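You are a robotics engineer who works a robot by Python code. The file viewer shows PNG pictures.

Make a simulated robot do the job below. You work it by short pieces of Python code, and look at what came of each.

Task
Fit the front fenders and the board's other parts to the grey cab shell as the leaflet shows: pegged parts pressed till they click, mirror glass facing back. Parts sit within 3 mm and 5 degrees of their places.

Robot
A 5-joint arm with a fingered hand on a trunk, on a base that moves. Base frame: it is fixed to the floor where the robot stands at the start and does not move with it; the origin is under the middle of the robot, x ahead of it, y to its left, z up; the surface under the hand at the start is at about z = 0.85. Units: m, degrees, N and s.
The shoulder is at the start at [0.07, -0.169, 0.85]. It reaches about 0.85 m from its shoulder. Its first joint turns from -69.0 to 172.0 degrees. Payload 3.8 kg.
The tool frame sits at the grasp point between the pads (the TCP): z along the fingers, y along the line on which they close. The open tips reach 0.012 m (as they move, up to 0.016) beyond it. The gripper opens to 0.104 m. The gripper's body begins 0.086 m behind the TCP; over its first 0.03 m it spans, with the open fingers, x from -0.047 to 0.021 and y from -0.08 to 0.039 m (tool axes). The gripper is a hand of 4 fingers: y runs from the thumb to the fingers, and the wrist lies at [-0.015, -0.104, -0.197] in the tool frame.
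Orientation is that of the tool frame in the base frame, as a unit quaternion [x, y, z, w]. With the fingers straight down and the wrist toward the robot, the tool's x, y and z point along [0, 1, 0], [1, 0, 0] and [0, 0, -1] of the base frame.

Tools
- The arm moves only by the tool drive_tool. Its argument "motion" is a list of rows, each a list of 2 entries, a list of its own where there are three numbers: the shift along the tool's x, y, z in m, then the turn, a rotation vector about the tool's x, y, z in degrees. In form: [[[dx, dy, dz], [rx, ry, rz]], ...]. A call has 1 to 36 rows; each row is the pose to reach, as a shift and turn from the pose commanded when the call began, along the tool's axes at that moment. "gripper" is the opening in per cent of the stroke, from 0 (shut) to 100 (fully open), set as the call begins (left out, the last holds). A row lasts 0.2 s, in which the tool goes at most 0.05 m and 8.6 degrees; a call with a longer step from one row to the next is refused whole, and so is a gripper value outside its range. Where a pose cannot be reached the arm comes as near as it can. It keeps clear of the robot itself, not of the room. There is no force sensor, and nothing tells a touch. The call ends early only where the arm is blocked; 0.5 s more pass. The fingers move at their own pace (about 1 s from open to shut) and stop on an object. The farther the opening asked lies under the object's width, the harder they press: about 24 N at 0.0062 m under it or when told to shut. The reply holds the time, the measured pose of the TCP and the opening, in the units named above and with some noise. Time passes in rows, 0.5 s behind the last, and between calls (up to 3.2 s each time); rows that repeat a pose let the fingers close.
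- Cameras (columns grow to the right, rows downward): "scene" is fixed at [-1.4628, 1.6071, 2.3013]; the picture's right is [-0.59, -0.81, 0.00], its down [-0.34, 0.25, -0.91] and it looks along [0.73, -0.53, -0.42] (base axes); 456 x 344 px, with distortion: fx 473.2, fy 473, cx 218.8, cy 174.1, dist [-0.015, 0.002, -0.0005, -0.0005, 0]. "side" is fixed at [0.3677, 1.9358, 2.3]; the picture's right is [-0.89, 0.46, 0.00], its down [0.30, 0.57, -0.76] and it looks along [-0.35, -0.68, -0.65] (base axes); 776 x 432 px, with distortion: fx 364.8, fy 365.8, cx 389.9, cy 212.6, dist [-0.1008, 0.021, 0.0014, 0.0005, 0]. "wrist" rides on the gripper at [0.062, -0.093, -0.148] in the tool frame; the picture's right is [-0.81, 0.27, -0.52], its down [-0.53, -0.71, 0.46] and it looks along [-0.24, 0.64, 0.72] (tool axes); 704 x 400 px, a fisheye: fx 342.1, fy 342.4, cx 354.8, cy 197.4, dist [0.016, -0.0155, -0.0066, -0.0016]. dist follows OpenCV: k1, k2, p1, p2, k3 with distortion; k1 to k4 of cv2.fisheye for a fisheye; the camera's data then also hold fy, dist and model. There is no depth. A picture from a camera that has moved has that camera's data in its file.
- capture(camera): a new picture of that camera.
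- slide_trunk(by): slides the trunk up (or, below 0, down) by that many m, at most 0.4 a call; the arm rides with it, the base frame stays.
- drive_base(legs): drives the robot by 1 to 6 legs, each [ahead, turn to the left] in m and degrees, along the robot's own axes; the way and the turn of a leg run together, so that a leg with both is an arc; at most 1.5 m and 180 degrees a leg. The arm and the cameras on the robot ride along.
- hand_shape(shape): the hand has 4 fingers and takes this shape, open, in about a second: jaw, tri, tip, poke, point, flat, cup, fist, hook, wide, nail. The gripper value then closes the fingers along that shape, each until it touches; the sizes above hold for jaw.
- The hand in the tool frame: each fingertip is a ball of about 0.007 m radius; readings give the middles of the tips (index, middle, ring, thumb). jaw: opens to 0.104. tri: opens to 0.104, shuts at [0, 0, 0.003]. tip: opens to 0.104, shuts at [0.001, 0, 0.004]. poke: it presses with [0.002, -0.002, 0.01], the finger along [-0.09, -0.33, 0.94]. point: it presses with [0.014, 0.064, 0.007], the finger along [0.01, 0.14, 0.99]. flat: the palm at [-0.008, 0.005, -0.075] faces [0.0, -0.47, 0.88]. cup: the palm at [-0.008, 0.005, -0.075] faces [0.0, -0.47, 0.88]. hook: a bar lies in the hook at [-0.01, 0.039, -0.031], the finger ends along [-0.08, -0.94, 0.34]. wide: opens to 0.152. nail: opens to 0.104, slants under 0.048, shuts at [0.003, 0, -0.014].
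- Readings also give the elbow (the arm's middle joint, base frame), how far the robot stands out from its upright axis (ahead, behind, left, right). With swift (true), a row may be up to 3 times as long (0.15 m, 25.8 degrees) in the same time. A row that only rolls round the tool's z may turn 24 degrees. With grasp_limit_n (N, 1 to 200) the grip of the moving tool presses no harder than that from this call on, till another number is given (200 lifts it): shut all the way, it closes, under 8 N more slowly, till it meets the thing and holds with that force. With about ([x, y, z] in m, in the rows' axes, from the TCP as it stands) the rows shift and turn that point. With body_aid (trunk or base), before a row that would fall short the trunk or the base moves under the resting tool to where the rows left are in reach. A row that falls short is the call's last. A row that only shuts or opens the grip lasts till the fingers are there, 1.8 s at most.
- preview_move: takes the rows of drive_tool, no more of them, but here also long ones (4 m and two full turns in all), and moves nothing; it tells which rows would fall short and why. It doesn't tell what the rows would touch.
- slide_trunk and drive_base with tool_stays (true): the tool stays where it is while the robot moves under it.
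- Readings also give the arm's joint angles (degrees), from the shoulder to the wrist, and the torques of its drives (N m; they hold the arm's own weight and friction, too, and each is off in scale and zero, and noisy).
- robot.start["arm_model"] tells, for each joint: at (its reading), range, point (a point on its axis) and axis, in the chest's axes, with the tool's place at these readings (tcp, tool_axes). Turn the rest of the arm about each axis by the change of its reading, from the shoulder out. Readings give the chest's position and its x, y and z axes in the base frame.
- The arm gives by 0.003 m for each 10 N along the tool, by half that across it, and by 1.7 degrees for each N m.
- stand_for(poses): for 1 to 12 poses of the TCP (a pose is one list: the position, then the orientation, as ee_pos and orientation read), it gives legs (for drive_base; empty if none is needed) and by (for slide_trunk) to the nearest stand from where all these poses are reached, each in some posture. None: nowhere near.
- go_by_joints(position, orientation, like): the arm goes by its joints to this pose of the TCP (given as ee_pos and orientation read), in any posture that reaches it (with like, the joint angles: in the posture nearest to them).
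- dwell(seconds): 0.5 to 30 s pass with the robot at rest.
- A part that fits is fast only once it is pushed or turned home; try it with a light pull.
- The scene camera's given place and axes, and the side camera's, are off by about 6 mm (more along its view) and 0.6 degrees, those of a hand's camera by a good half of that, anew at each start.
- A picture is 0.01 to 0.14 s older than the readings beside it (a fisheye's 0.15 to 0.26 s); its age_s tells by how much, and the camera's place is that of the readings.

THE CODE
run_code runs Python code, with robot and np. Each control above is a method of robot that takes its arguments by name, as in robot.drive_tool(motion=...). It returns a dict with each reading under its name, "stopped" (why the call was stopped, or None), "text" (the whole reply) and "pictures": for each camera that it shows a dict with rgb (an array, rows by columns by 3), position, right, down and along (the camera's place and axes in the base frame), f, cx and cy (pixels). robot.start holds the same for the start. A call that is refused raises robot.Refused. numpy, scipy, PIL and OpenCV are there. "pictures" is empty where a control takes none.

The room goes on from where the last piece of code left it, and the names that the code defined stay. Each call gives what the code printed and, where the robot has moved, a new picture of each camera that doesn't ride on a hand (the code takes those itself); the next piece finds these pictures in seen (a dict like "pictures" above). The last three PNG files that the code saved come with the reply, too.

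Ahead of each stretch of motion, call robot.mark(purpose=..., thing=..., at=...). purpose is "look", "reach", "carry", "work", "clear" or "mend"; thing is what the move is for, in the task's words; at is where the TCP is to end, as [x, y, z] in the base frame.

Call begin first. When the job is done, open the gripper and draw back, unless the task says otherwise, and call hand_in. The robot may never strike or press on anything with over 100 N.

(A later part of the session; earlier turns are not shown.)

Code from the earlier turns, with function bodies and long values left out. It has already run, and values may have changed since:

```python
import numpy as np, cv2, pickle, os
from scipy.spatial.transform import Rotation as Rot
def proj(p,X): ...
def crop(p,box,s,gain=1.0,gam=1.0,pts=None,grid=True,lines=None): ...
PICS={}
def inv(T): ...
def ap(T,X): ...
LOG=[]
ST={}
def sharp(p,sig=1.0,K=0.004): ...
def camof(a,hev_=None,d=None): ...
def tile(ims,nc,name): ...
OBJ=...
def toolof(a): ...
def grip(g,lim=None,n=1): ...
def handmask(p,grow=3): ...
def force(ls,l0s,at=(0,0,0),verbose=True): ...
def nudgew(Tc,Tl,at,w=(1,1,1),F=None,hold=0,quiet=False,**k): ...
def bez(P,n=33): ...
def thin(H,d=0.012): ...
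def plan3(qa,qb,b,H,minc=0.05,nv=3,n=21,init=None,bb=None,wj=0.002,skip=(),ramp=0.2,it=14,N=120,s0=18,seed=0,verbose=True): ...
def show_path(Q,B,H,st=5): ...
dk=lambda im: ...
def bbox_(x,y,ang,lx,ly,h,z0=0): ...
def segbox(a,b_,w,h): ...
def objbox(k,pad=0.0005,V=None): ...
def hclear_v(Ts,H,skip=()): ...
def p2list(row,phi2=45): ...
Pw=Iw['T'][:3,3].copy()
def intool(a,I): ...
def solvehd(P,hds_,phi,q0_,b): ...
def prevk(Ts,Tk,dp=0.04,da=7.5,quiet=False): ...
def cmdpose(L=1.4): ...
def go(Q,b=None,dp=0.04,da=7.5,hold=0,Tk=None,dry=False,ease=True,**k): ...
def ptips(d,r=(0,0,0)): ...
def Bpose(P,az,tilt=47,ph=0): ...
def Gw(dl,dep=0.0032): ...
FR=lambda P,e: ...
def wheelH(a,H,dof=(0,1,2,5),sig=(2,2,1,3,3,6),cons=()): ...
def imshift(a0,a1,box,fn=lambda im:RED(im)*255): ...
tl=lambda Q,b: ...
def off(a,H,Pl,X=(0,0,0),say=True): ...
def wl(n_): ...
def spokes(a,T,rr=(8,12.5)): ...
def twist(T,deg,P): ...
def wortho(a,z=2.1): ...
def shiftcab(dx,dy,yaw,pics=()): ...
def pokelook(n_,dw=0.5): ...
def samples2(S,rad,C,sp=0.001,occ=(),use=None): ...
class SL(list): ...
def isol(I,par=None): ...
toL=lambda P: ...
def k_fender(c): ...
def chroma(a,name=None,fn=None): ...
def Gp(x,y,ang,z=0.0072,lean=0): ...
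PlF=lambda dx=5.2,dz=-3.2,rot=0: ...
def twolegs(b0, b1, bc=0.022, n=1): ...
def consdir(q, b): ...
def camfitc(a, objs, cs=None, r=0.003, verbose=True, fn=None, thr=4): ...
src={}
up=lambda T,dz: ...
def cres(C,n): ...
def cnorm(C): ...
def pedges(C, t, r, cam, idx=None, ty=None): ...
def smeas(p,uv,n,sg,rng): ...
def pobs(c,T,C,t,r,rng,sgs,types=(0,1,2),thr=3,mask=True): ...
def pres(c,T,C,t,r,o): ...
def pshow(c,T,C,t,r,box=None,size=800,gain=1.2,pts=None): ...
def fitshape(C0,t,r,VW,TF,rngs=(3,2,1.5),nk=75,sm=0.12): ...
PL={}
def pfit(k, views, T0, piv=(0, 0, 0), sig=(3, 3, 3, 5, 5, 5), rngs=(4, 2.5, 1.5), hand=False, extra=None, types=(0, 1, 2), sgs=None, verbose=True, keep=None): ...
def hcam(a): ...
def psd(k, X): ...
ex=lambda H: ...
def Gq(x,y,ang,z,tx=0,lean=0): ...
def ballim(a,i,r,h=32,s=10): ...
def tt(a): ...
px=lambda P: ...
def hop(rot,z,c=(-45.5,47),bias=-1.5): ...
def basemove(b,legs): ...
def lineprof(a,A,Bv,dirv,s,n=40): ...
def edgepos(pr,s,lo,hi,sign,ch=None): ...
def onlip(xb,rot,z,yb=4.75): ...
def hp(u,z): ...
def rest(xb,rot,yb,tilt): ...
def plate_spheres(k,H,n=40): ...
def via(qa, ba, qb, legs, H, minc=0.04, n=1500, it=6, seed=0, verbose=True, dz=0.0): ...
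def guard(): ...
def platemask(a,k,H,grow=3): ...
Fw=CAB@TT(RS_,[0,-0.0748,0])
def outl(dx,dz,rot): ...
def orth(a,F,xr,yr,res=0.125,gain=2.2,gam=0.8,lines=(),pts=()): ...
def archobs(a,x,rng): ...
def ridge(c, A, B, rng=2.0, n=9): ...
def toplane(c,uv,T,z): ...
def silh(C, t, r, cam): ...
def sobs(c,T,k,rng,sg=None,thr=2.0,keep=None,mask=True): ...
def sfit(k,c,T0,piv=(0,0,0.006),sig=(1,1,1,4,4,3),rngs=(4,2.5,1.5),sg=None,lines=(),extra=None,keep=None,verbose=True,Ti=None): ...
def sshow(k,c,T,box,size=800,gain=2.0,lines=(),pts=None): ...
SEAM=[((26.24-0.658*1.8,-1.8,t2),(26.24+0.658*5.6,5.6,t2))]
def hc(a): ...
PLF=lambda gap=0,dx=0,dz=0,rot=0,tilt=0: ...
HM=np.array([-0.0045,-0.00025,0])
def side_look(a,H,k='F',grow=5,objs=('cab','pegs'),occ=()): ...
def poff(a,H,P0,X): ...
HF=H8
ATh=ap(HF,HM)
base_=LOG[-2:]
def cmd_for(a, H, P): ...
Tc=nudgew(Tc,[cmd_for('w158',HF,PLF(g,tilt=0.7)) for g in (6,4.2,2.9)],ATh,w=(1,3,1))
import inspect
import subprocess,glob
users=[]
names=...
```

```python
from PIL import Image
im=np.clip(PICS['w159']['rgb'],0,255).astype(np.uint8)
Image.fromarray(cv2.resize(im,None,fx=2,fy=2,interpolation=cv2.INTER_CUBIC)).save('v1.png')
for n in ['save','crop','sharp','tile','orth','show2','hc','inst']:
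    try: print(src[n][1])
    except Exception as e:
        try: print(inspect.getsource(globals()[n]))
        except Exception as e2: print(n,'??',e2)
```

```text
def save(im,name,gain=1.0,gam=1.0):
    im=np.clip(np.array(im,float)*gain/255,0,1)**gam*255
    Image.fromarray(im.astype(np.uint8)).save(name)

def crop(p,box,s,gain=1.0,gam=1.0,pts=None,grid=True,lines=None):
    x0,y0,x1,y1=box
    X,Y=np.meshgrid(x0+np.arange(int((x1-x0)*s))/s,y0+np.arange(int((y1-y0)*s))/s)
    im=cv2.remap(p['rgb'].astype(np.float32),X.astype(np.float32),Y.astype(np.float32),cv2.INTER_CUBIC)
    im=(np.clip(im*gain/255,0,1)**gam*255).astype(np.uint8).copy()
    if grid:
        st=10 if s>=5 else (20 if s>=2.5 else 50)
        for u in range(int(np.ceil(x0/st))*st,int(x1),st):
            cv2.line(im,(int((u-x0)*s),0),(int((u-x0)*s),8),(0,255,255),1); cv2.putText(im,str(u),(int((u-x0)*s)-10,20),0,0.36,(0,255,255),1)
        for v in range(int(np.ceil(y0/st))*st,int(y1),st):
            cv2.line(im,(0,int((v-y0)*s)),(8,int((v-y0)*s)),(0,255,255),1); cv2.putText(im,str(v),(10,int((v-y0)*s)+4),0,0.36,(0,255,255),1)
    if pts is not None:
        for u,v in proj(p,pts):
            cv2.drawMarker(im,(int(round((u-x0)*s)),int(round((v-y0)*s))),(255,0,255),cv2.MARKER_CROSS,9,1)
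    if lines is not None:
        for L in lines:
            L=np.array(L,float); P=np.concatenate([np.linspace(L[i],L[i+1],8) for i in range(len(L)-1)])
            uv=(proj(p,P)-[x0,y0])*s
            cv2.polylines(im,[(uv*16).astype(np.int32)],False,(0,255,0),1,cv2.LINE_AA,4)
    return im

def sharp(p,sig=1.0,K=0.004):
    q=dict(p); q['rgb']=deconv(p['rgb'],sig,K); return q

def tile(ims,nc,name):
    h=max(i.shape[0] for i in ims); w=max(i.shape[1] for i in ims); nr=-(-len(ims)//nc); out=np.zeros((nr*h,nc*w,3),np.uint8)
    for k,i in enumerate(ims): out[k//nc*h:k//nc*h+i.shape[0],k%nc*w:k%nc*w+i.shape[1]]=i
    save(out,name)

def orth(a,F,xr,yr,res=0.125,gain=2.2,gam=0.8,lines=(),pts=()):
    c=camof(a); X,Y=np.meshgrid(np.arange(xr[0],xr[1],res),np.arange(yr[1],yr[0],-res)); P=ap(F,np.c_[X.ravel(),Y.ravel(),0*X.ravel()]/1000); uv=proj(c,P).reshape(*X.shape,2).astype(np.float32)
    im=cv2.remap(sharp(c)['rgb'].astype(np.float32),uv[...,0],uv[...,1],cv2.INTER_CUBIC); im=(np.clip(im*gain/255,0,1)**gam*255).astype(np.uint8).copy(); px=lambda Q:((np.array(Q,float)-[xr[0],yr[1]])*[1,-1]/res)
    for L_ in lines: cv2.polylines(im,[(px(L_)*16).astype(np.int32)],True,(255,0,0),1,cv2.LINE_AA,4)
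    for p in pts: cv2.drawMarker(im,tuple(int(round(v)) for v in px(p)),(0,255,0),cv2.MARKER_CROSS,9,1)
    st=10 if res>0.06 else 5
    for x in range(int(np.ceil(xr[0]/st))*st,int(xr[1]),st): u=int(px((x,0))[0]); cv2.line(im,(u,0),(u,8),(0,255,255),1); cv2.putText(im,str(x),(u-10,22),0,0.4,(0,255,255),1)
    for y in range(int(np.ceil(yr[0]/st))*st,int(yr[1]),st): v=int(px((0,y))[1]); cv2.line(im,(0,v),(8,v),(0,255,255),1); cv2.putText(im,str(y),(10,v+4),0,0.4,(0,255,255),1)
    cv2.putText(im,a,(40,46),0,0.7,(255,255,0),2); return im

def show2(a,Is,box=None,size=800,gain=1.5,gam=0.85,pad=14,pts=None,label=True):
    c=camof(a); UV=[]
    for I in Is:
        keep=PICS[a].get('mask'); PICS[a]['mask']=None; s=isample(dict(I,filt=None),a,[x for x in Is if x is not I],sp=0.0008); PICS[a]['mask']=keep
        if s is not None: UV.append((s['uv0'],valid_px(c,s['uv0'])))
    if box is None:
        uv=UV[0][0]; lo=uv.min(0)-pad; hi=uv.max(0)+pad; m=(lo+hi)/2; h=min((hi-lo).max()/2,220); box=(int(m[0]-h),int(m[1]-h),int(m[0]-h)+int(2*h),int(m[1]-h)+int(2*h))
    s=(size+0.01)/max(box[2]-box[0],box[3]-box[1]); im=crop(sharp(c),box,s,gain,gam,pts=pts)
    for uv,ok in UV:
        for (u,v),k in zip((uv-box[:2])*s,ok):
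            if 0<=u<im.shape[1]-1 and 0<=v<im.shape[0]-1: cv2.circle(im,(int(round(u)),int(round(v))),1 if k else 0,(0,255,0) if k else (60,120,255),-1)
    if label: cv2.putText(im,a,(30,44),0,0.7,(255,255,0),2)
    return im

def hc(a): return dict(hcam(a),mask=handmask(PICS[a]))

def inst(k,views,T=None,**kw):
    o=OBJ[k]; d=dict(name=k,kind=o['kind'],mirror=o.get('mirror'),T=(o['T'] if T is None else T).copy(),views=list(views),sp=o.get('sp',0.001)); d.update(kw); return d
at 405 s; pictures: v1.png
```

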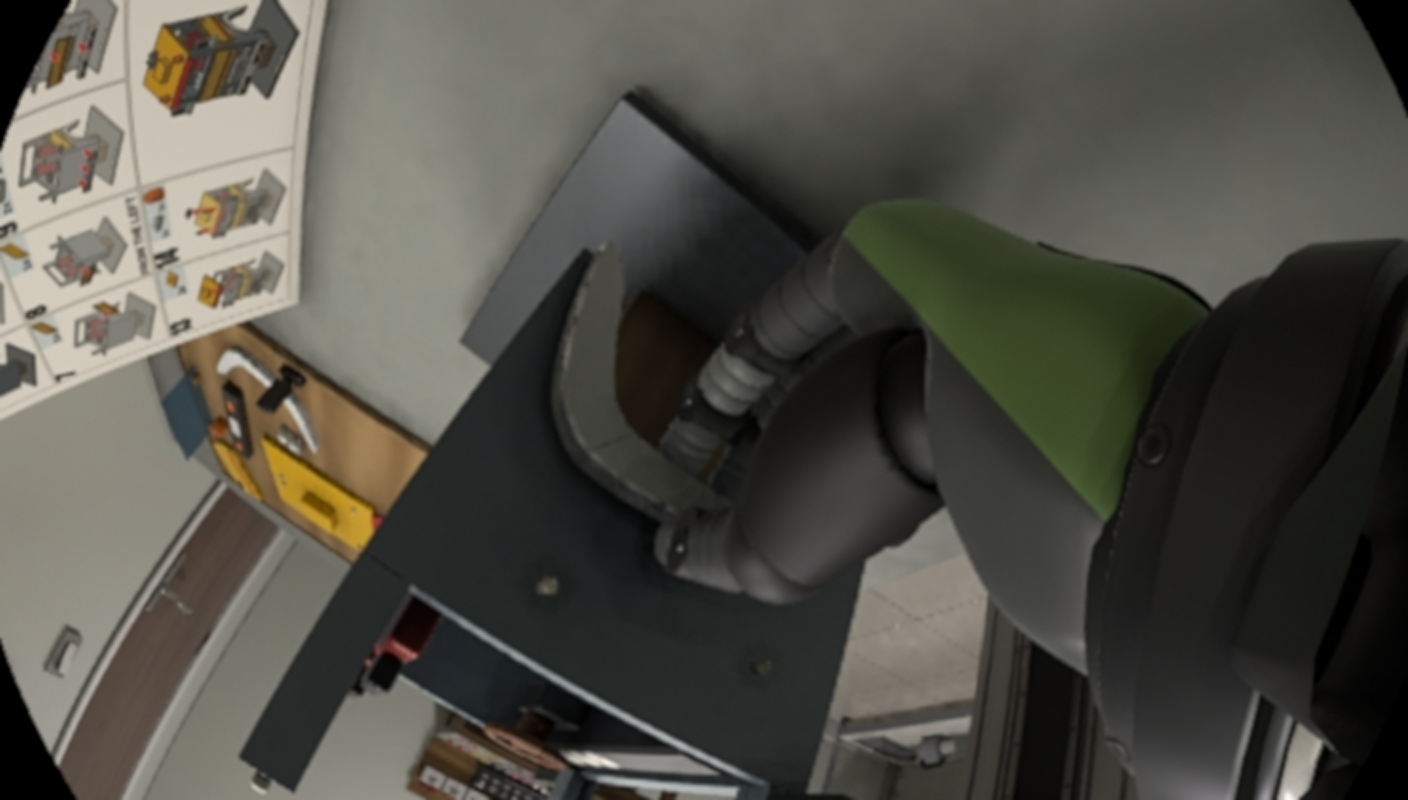

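```python
robot.mark(purpose='work',thing='right front fender',at=[float(x) for x in Tc[:3,3].round(3)])
ST['bb']=ST['b'].copy()
Tc=nudgew(Tc,[cmd_for('w159',HF,PLF(1.4,tilt=0.7))],ATh,w=(1,3,1))
side_look('w160',HF)
force(LOG[-2:],base_,ATh)
poff('w160',HF,PLF(),HM)
H10=sfit('F',hc('w160'),HF,sig=(0.7,0.5,0.5,2,1.5,2),sg=[-.33]*3,lines=SEAM)
poff('w160',H10,PLF(),HM)
print(imshift('w159','w160',(280,120,320,150),fn=lambda im:im.mean(2)),imshift('w159','w160',(280,205,330,245),fn=lambda im:im.mean(2)),imshift('w159','w160',(260,280,290,305),fn=lambda im:im.mean(2)))
print((Tc[:3,3]-toolof('w160')[:3,3])@Fw[:3,:3]*1000)
tile([crop(sharp(PICS[a]),(250,110,400,300),5,2.2,0.8) for a in ('w159','w160')],2,'v1.png')
```

```text
end q [ -45.5  111.3   85.8   61.9 -128.5] mm 0.00 deg [-0.26 -0.01 -0.19]
nudge t 406.0 None w 0.0104 tq [ 9.62  9.8   1.39  0.69 -0.08] []
cam w160 coarse 0.85 [ 0.5  0.6  0.6 -1.7 -0.6 -1.1] [406, 61]
t 406.5 hand pushes (cab axes) [-0.8  1.4 -0.3] res [ 0.18 -0.19  0.08 -0.04 -0.03]
w160 offset (rear, up, out) mm [-0.25 -0.08  2.48] deg [ 0.43 -0.14 -0.03]
 sfit n 133 med 0.16 line 0.06 d [ 0.04  0.11  0.45  0.88  0.58 -0.21] sd [0.12 0.37 0.66 0.66 0.57 0.18]
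w160 offset (rear, up, out) mm [-0.27  0.13  2.98] deg [ 1.3   0.46 -0.24]
(array([-1. ,  0.2]), 0.97) (array([-0.4,  0.4]), 0.99) (array([0.2, 0.6]), 0.99)
[-0.7228  0.2627 -2.0261]
at 406 s; pictures: scene, side, v1.png
```

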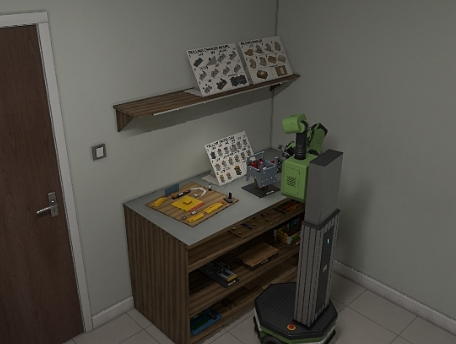

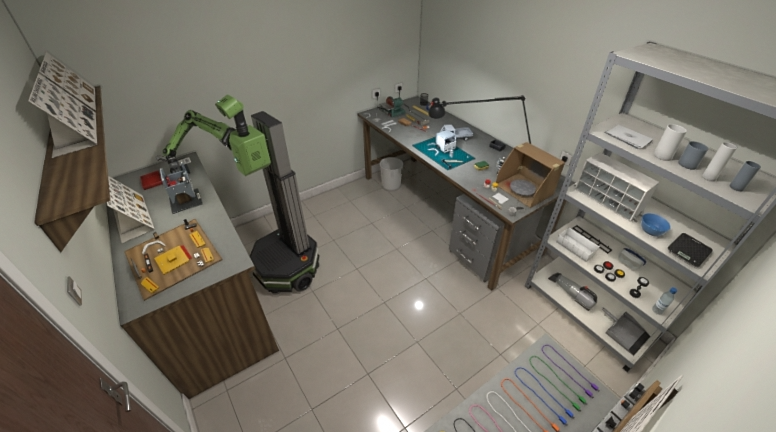

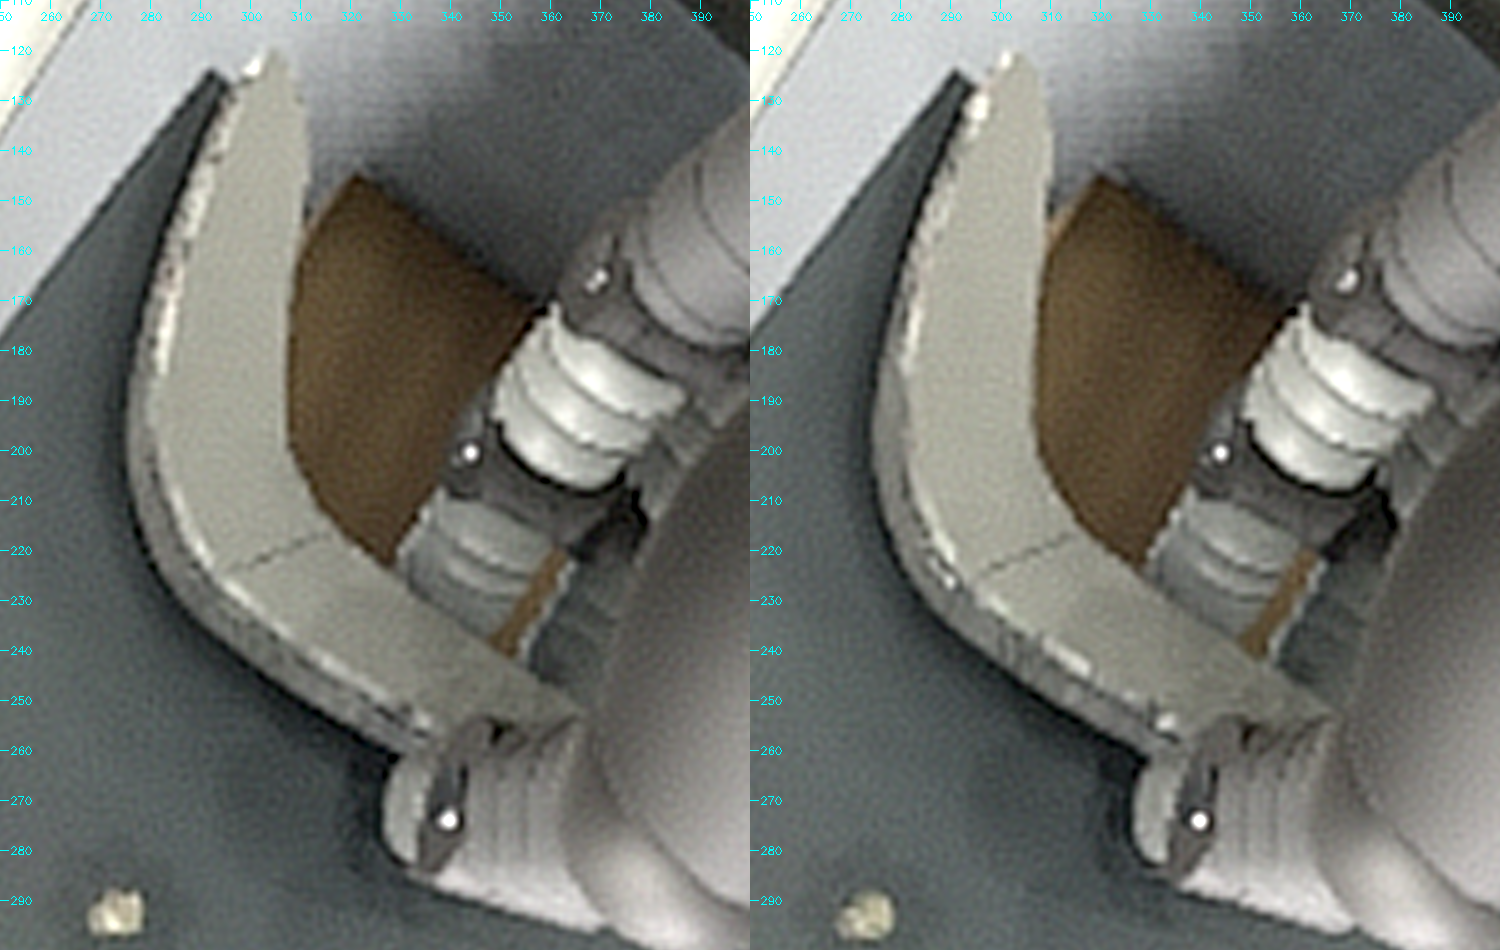

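```python
Tc=nudgew(Tc,[cmd_for('w160',HF,PLF(0.9,tilt=0.4,rot=1.8))],ATh,w=(1,3,1))
side_look('w161',HF)
force(LOG[-2:],base_,ATh)
poff('w161',HF,PLF(),HM)
H11=sfit('F',hc('w161'),HF,sig=(0.7,0.7,0.5,2,1.5,3),sg=[-.33]*3,lines=SEAM)
poff('w161',H11,PLF(),HM)
g_=lambda im:im.mean(2)
print(imshift('w160','w161',(298,116,316,150),fn=g_),imshift('w160','w161',(280,205,330,245),fn=g_),imshift('w160','w161',(260,280,290,305),fn=g_))
print((Tc[:3,3]-toolof('w161')[:3,3])@Fw[:3,:3]*1000)
tile([crop(sharp(PICS[a]),(250,110,400,300),5,2.2,0.8) for a in ('w160','w161')],2,'v1.png')
```

```text
end q [ -45.1  110.9   86.4   60.9 -130.1] mm 0.00 deg [0.24 0.01 0.19]
nudge t 406.9 None w 0.0106 tq [ 9.84 10.81  2.46  0.79 -0.08] []
cam w161 coarse 0.79 [-0.7 -1.2  0.6 -3.2 -2.4  7. ] [386, 68]
t 407.4 hand pushes (cab axes) [-0.7  5.4 -0.9] res [ 0.11  0.24 -0.01 -0.06 -0.07]
w161 offset (rear, up, out) mm [ 0.47 -0.21  2.36] deg [ 0.75 -0.18  1.5 ]
 sfit n 129 med 0.18 line 0.11 d [-0.17 -0.16  0.18 -0.07  0.4  -0.59] sd [0.12 0.32 0.52 0.72 0.55 0.2 ]
w161 offset (rear, up, out) mm [ 0.25 -0.34  2.57] deg [0.68 0.22 0.92]
(array([1.9, 1.9]), 0.95) (array([ 0.9, -0.1]), 0.98) (array([-0.9, -1.1]), 0.98)
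[-1.1395  0.5045 -3.5112]
at 407 s; pictures: scene, side, v1.png
```

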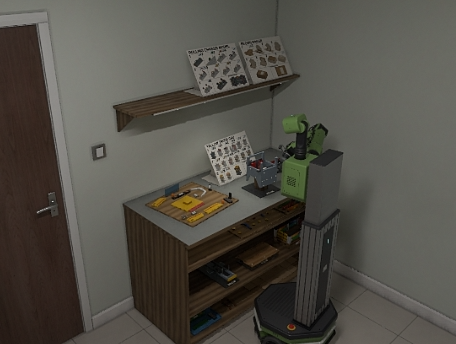

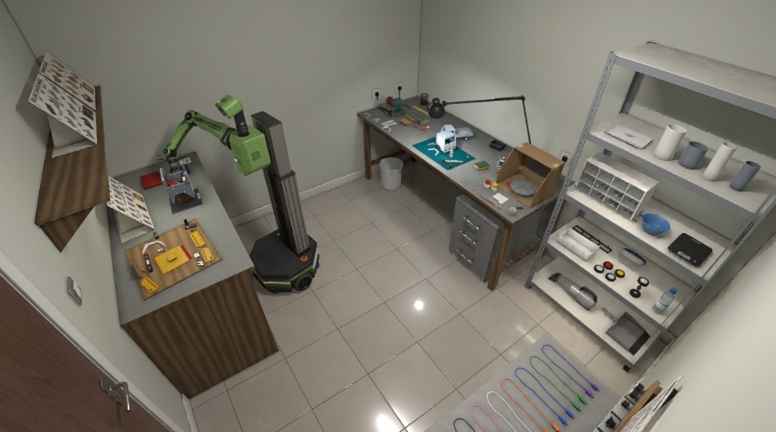

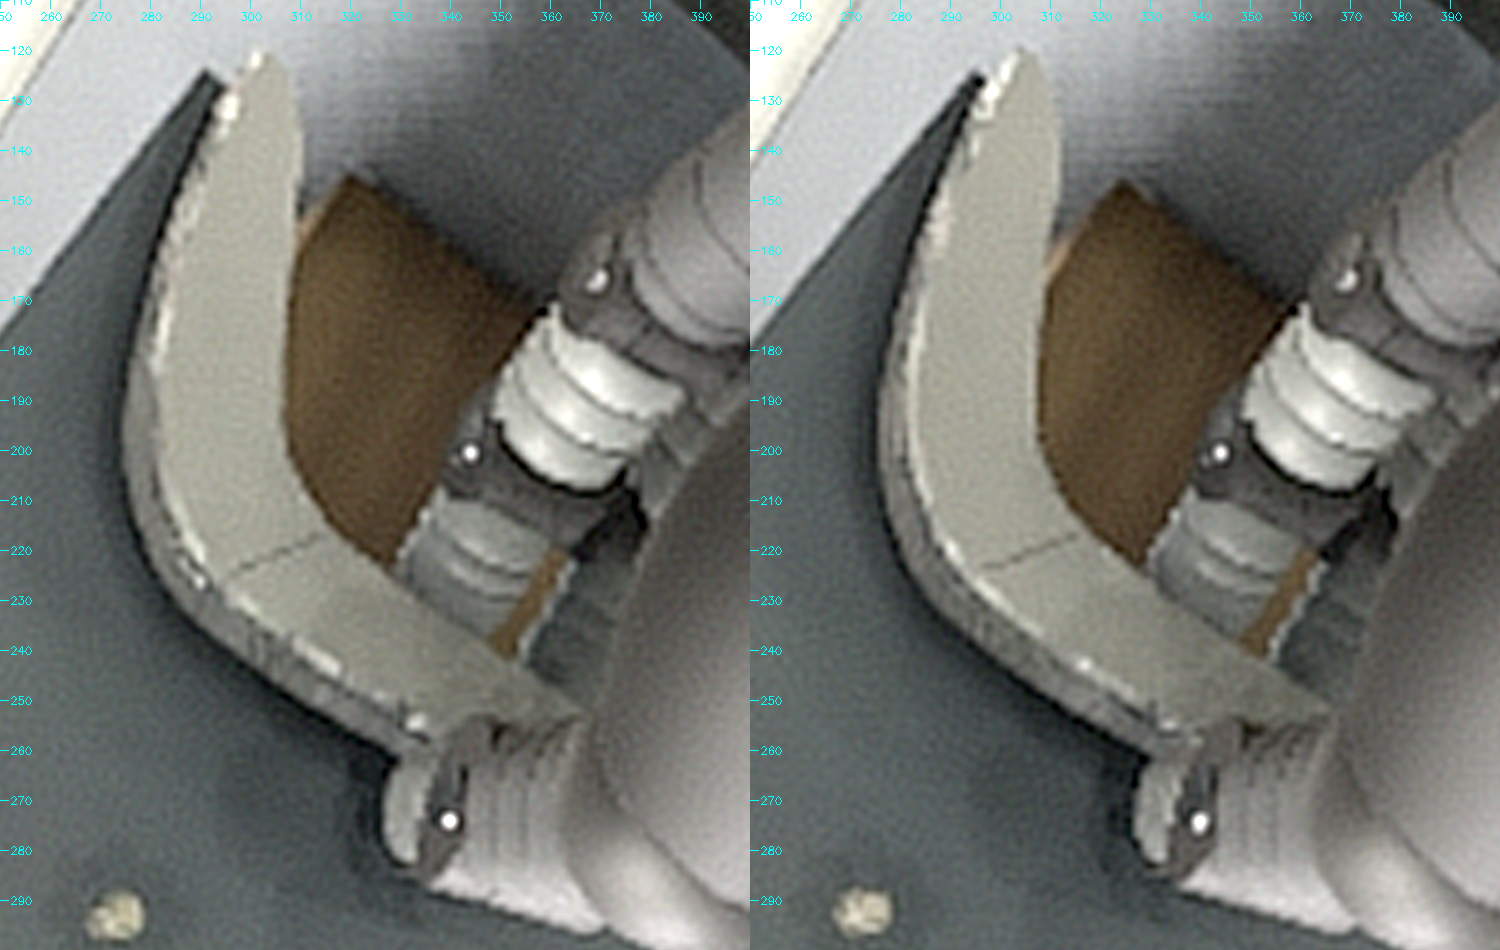

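```python
Ta=cmd_for('w161',HF,PLF(4.2,tilt=0.4,rot=0.2,dx=0.3))
Tb=cmd_for('w161',HF,PLF(8.7,tilt=0.4,rot=0.0,dx=0.3))
Tc=nudgew(Tc,[Ta,Ta,Tb],ATh,w=(1,3,1),gripper=14.5)
side_look('w162',HF)
force(LOG[-2:],base_,ATh)
poff('w162',HF,PLF(),HM)
Pw=sfit('F',camof('w162'),PLF(2.4),sig=(1,1,0.7,3,2,3),sg=[-.33]*3,lines=SEAM)
H12=inv(toolof('w162'))@Pw
poff('w162',H12,PLF(),HM)
print((Tc[:3,3]-toolof('w162')[:3,3])@Fw[:3,:3]*1000)
tile([crop(sharp(PICS[a]),(250,110,400,300),5,2.2,0.8) for a in ('w161','w162')],2,'v1.png')
```

```text
end q [ -45.8  111.4   84.7   63.  -129.3] mm 0.00 deg [0.04 0.   0.03]
nudge t 408.4 None w 0.0146 tq [ 8.64  9.52  0.74  0.8  -0.17] []
cam w162 coarse 0.87 [ 0.2  1.5  1.2 -0.4 -1.2  1.1] [397, 74]
t 408.9 hand pushes (cab axes) [-1.6 -0.9 -0.4] res [ 0.2   0.04  0.05 -0.07 -0.07]
w162 offset (rear, up, out) mm [0.13 0.04 5.29] deg [ 0.4  -0.03  0.41]
Traceback (most recent call last):
  File "code380", line 7, in <module>
    Pw=sfit('F',camof('w162'),PLF(2.4),sig=(1,1,0.7,3,2,3),sg=[-.33]*3,lines=SEAM)
cv2.error: OpenCV(4.12.0) /io/opencv/modules/imgproc/src/imgwarp.cpp:1703: error: (-215:Assertion failed) !_map1.empty() in function 'remap'
at 410 s; pictures: scene, side
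```

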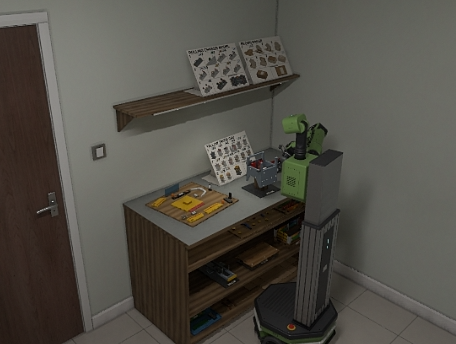

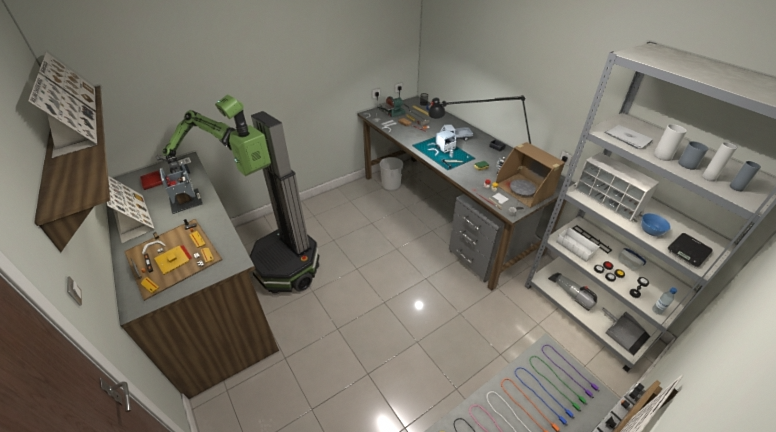

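```python
def wc(a): return dict(camof(a),mask=handmask(PICS[a]))
Pw=sfit('F',wc('w162'),PLF(2.4),sig=(1,1,0.7,3,2,3),sg=[-.33]*3,lines=SEAM)
H12=inv(toolof('w162'))@Pw
poff('w162',H12,PLF(),HM)
print((Tc[:3,3]-toolof('w162')[:3,3])@Fw[:3,:3]*1000)
tile([crop(sharp(PICS[a]),(250,110,400,300),5,2.2,0.8) for a in ('w161','w162')],2,'v1.png')
```

```text
sfit n 129 med 0.16 line 0.12 d [ 0.39 -0.58  2.82 -2.4  -0.62 -1.52] sd [0.17 0.63 1.12 0.87 0.79 0.24]
w162 offset (rear, up, out) mm [ 0.46 -0.7   5.18] deg [-2.39 -0.66 -1.52]
[-0.9411  0.4318 -0.1044]
at 410 s; pictures: v1.png
```

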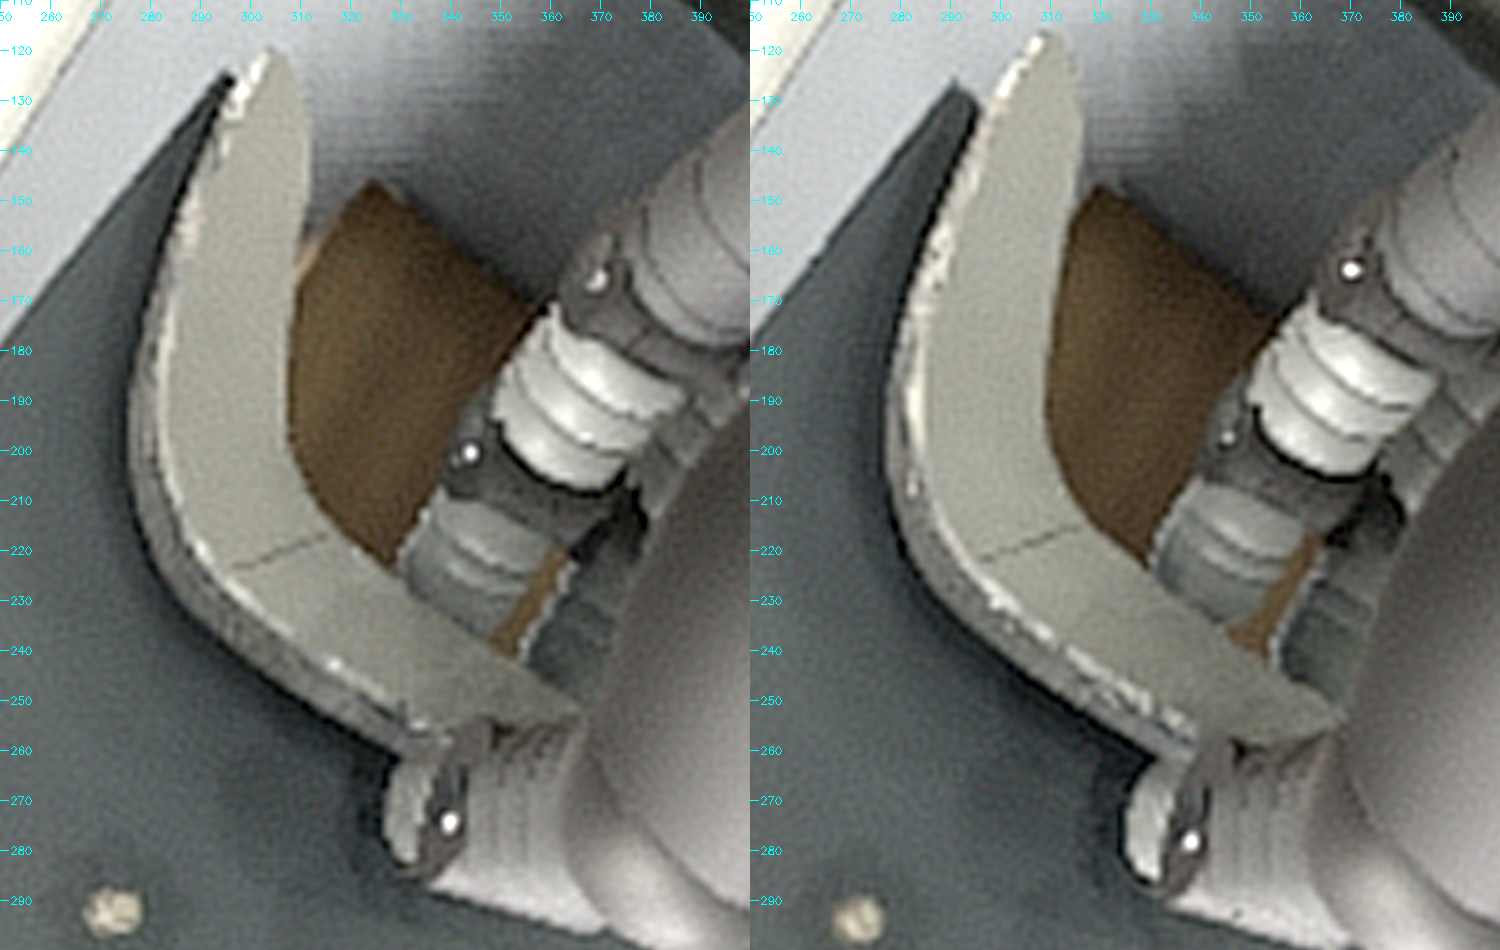

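```python
robot.mark(purpose='mend',thing='right front fender',at=[float(x) for x in Tc[:3,3].round(3)])
grip(0,5)
side_look('w163',HF)
poff('w163',HF,PLF(),HM)
H13=sfit('F',hc('w163'),HF,sig=(1,0.5,1,3,2,3),sg=[-.33]*3,lines=SEAM)
poff('w163',H13,PLF(),HM)
for a in ['w157','w158','w159','w160','w161','w163']:
    print(a,end=' '); sfit('F',hc(a),HF,sig=(3,3,5,8,8,8),sg=[-.33]*3,lines=SEAM)
print(imshift('w159','w163',(298,116,316,150),fn=g_),imshift('w159','w163',(280,205,330,245),fn=g_))
tile([crop(sharp(PICS[a]),(250,110,400,300),4,2.2,0.8) for a in ('w158','w159','w163')],3,'v1.png')
```

```text
grip t 410.6 w 0.0062 tips [0.0088, 0.0136, 0.0039] [-0.0003, -0.0124, 0.0042] None
cam w163 coarse 0.86 [ 0.2  1.4  1.1 -0.8 -1.3  0.8] [398, 68]
w163 offset (rear, up, out) mm [0.19 0.13 5.36] deg [ 0.43 -0.02  0.42]
 sfit n 130 med 0.19 line 0.15 d [ 0.62  0.09 -0.09 -0.43  0.96 -2.24] sd [0.12 0.35 0.63 0.75 0.65 0.2 ]
w163 offset (rear, up, out) mm [0.69 0.37 5.35] deg [-0.02  0.94 -1.82]
w157  sfit n 133 med 0.17 line 0.14 d [ 0.59  1.68  2.69  0.59  1.34 -1.24] sd [0.18 0.61 1.07 0.72 0.73 0.23]
w158  sfit n 129 med 0.16 line 0.24 d [ 0.3   1.34  2.31  0.71  1.03 -0.31] sd [0.19 0.66 1.16 0.82 0.79 0.25]
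w159  sfit n 131 med 0.18 line 0.08 d [ 0.14  0.67  1.85  0.69  1.44 -0.75] sd [0.18 0.66 1.13 0.9  0.71 0.26]
w160  sfit n 133 med 0.14 line 0.1 d [ 0.26  1.02  2.19  1.25  1.55 -0.41] sd [0.18 0.62 1.06 0.76 0.67 0.23]
w161  sfit n 129 med 0.16 line 0.11 d [-0.1   0.11  0.91 -0.23  1.05 -0.59] sd [0.19 0.66 1.12 0.86 0.71 0.25]
w163  sfit n 130 med 0.17 line 0.14 d [ 0.67  0.25  0.28 -0.5   1.25 -2.25] sd [0.19 0.66 1.18 0.83 0.83 0.24]
(array([0.8, 4. ]), 0.92) (array([-0.8, -0.3]), 0.99)
at 411 s; pictures: scene, side, v1.png
```

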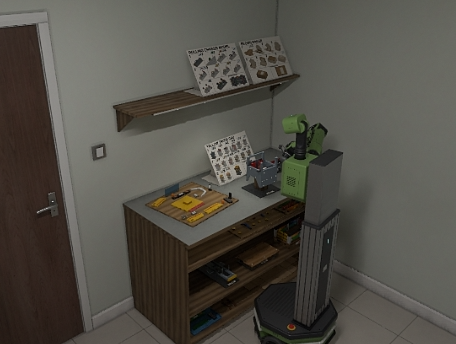

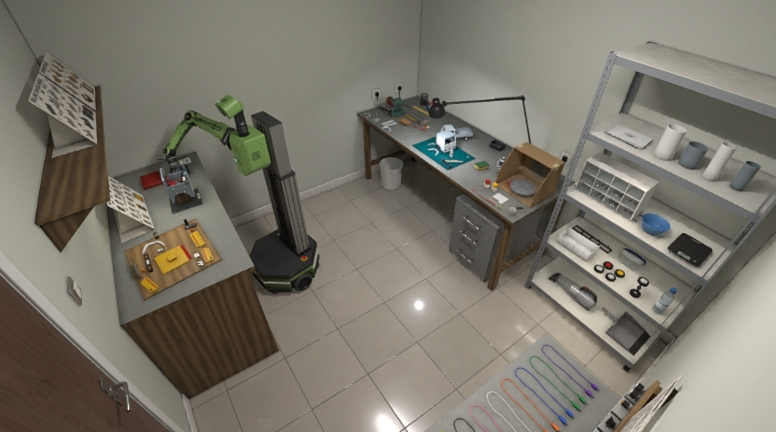

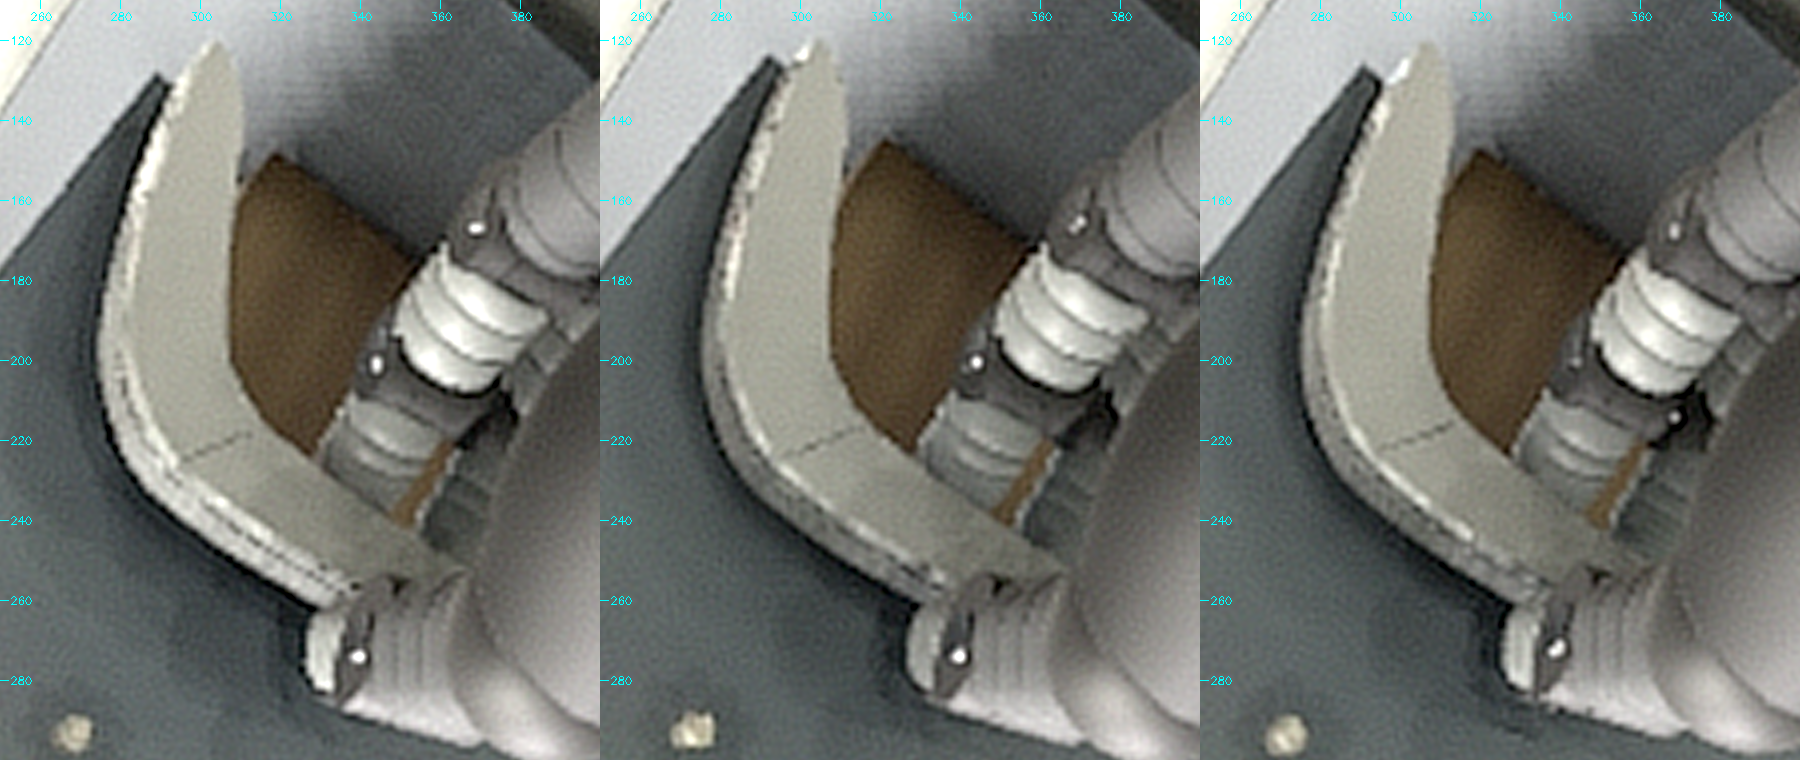

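```python
ks=[k for k in PICS if k.startswith('w') and k[1:].isdigit() and 136<=int(k[1:])<=158]
for k in ks: print(k,PICS[k]['r']['t'],PICS[k]['r']['gripper_width'],np.round(PICS[k]['r']['ee_pos'],4))
ims=[]
for k in ks:
    if PICS[k]['r']['gripper_width']<0.014:
        im=crop(sharp(PICS[k]),(265,150,395,295),3,1.5,0.8); cv2.putText(im,k,(30,50),0,0.8,(255,255,0),2); ims.append(im)
tile(ims,5,'v1.png')
```

```text
w136 359.7 0.0097 [0.8246 0.0653 0.8722]
w137 360.7 0.0116 [0.8246 0.0654 0.8723]
w138 364.0 0.0227 [0.8239 0.0647 0.8683]
w139 365.6 0.0091 [0.8235 0.0667 0.8675]
w140 366.9 0.0091 [0.8251 0.0646 0.8721]
w141 367.9 0.0091 [0.8251 0.0647 0.872 ]
w142 369.4 0.01 [0.8244 0.0665 0.8667]
w143 371.4 0.0091 [ 0.8618 -0.0019  0.8694]
w144 373.0 0.0091 [ 0.8624 -0.0008  0.9084]
w145 374.9 0.0095 [ 0.8606 -0.002   0.8701]
w146 376.7 0.0174 [ 0.8622 -0.0033  0.8702]
w147 378.3 0.0059 [ 0.8611 -0.0011  0.8703]
w148 380.5 0.0056 [ 0.853  -0.0038  0.8693]
w149 383.6 0.0233 [ 0.8537 -0.0052  0.9124]
w150 385.4 0.0234 [ 0.8543 -0.0051  0.8682]
w151 387.0 0.0102 [ 0.8536 -0.0043  0.8681]
w152 388.4 0.0102 [ 0.8542 -0.0054  0.8778]
w153 389.9 0.0102 [ 0.8542 -0.0054  0.8778]
w154 393.3 0.012 [0.8736 0.1285 1.0183]
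w155 394.3 0.012 [0.8752 0.1278 1.0174]
w156 397.0 0.0083 [ 0.8645 -0.4829  1.0164]
w157 401.4 0.0103 [ 0.742  -0.4067  0.9793]
w158 403.9 0.0103 [ 0.7407 -0.37    0.975 ]
at 411 s; pictures: v1.png
```

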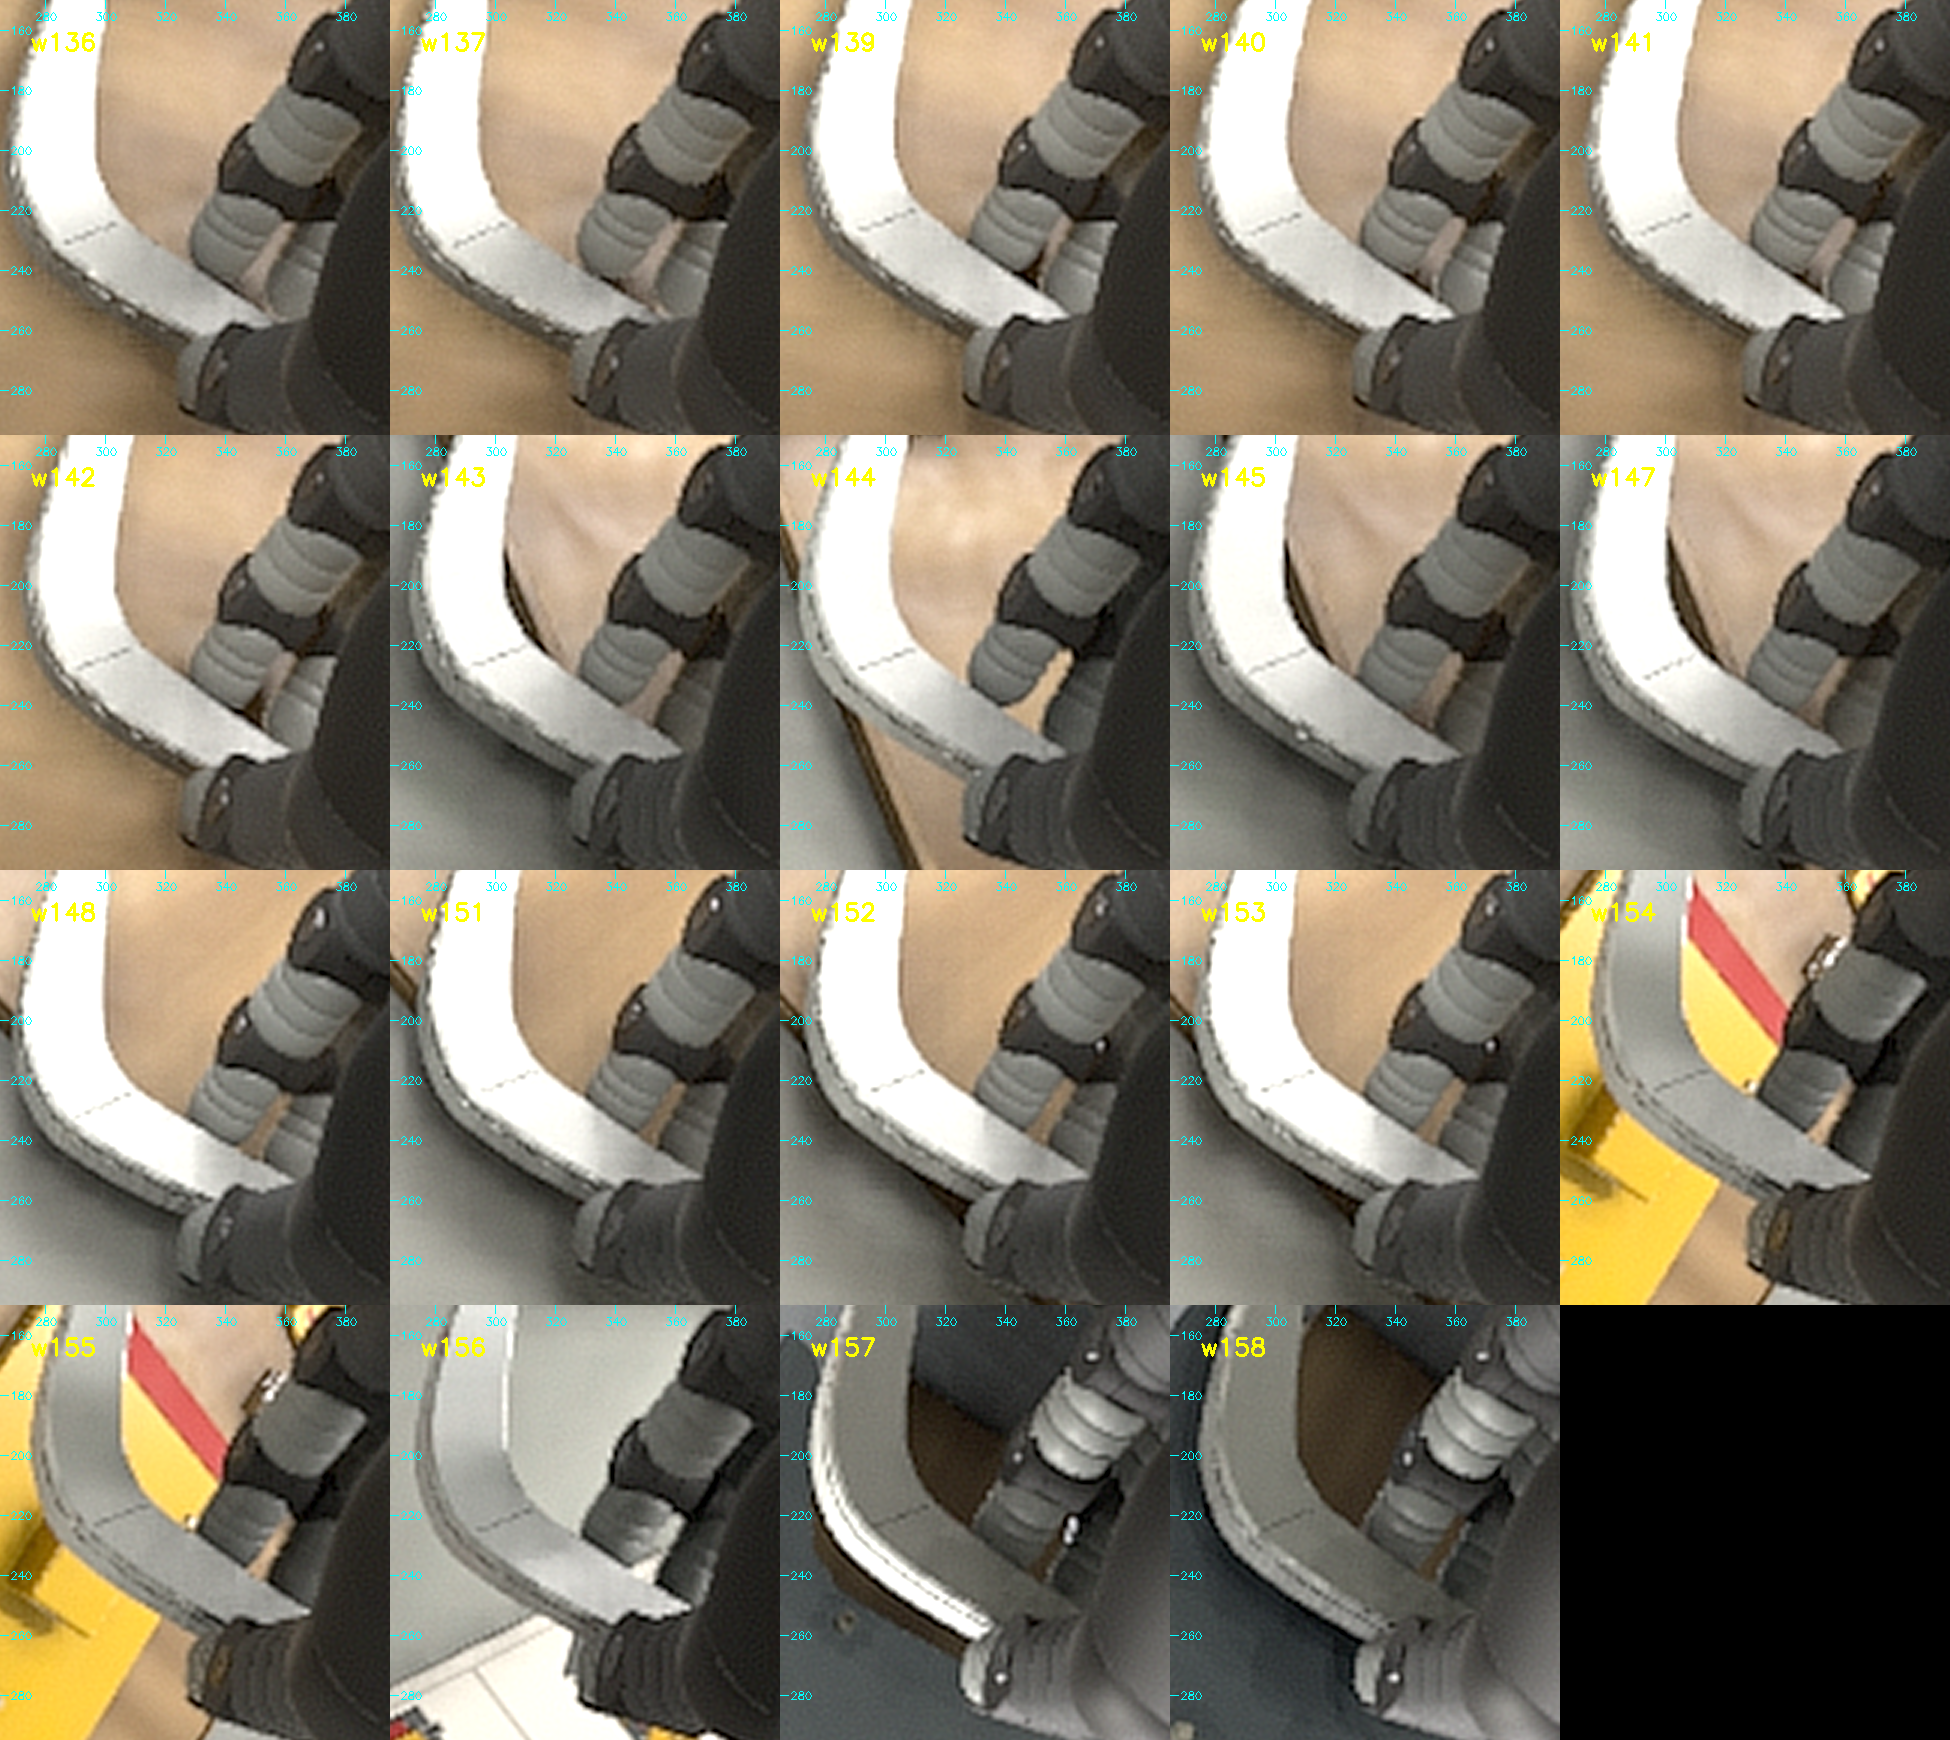

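```python
print('HF',HF.round(4),'HM',HM,'ATh',ATh,'SEAM',SEAM, 't,r',PL['F'][1:3])
for a in ['w139','w142','w143','w151','w153','w158','w159','w161','w163']:
    H_=sfit('F',hc(a),HF,sig=(4,6,0.01,4,0.7,8),rngs=(7,4,2.5,1.5),sg=([-.33]*3 if int(a[1:])>=157 else None),lines=SEAM,verbose=False)
    D=inv(HF)@H_
    print(a,'pinch pt in tool',(ap(H_,HM)*1000).round(2),'rot',np.degrees(Rot.from_matrix(D[:3,:3]).as_rotvec()).round(1),'index',imshift('w139',a,(338,180,372,212),fn=g_),'thumb',imshift('w139',a,(327,262,350,288),fn=g_))
c=hc('w158')
for X in [ap(HF,HM),np.array([0.006,0.02,-0.012]),np.array([0.004,-0.02,-0.004])]:
    print(proj(c,X[None]).round(1),[(proj(c,X[None]+e*0.001)-proj(c,X[None])).round(2) for e in np.eye(3)])
```

```text
HF [[ 0.9975  0.0226 -0.0674  0.0021]
 [ 0.0225 -0.9997 -0.0027  0.0025]
 [-0.0675  0.0012 -0.9977  0.0102]
 [ 0.      0.      0.      1.    ]] HM [-0.0045 -0.0003  0.    ] ATh [-0.0024  0.0026  0.0105] SEAM [((25.0556, -1.8, np.float64(8.657655505774056)), (29.924799999999998, 5.6, np.float64(8.657655505774056)))] t,r (np.float64(8.657655505774056), np.float64(2.2424175778766284))
w139 pinch pt in tool [-4.19  6.38  8.63] rot [-9.8 19.1 -0.4] index (array([-0., -0.]), 1.0) thumb (array([-0., -0.]), 1.0)
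w142 pinch pt in tool [-4.05  6.02  8.31] rot [-12.   21.6  -1. ] index (array([-0.3,  0.3]), 1.0) thumb (array([-0.5,  1.2]), 0.97)
w143 pinch pt in tool [-3.28  2.71 10.11] rot [14.2  3.  -3.5] index (array([-0.2,  0.7]), 0.98) thumb (array([-0.3,  1.6]), 0.97)
w151 pinch pt in tool [-3.05  2.95 10.08] rot [ 2.8  5.1 -1.4] index (array([ 1.3, -1. ]), 0.99) thumb (array([ 1.2, -1.7]), 0.96)
w153 pinch pt in tool [-2.99  2.88  9.93] rot [ 3.7  6.6 -1.7] index (array([ 0.8, -1.8]), 0.99) thumb (array([ 1.2, -2. ]), 0.95)
w158 pinch pt in tool [-2.43  2.6  10.46] rot [ 0.1 -0.  -0. ] index (array([6.4, 5. ]), 0.36) thumb (array([-0.,  5.]), 0.45)
w159 pinch pt in tool [-2.55  2.87 10.44] rot [ 0.1  0.3 -0.5] index (array([6.4, 4. ]), 0.4) thumb (array([-0. ,  4.6]), 0.21)
w161 pinch pt in tool [-2.65  2.8  10.45] rot [ 0.   0.2 -0.6] index (array([6.4, 4.1]), 0.39) thumb (array([0.3, 5.1]), 0.19)
w163 pinch pt in tool [-1.84  2.22 10.36] rot [-0.1  0.7 -2.3] index (array([6.4, 6. ]), 0.39) thumb (array([-0.5,  3.9]), 0.42)
[[344.4 255. ]] [array([[-1.43, -0.85]]), array([[ 0.5 , -1.41]]), array([[-0.86,  0.56]])]
[[361.3 208.2]] [array([[-1.47, -0.96]]), array([[ 0.48, -1.34]]), array([[-0.97,  0.78]])]
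[[335. 276.]] [array([[-1.66, -0.93]]), array([[ 0.61, -1.67]]), array([[-0.94,  0.54]])]
at 411 s; pictures: none, as the robot has not moved
```

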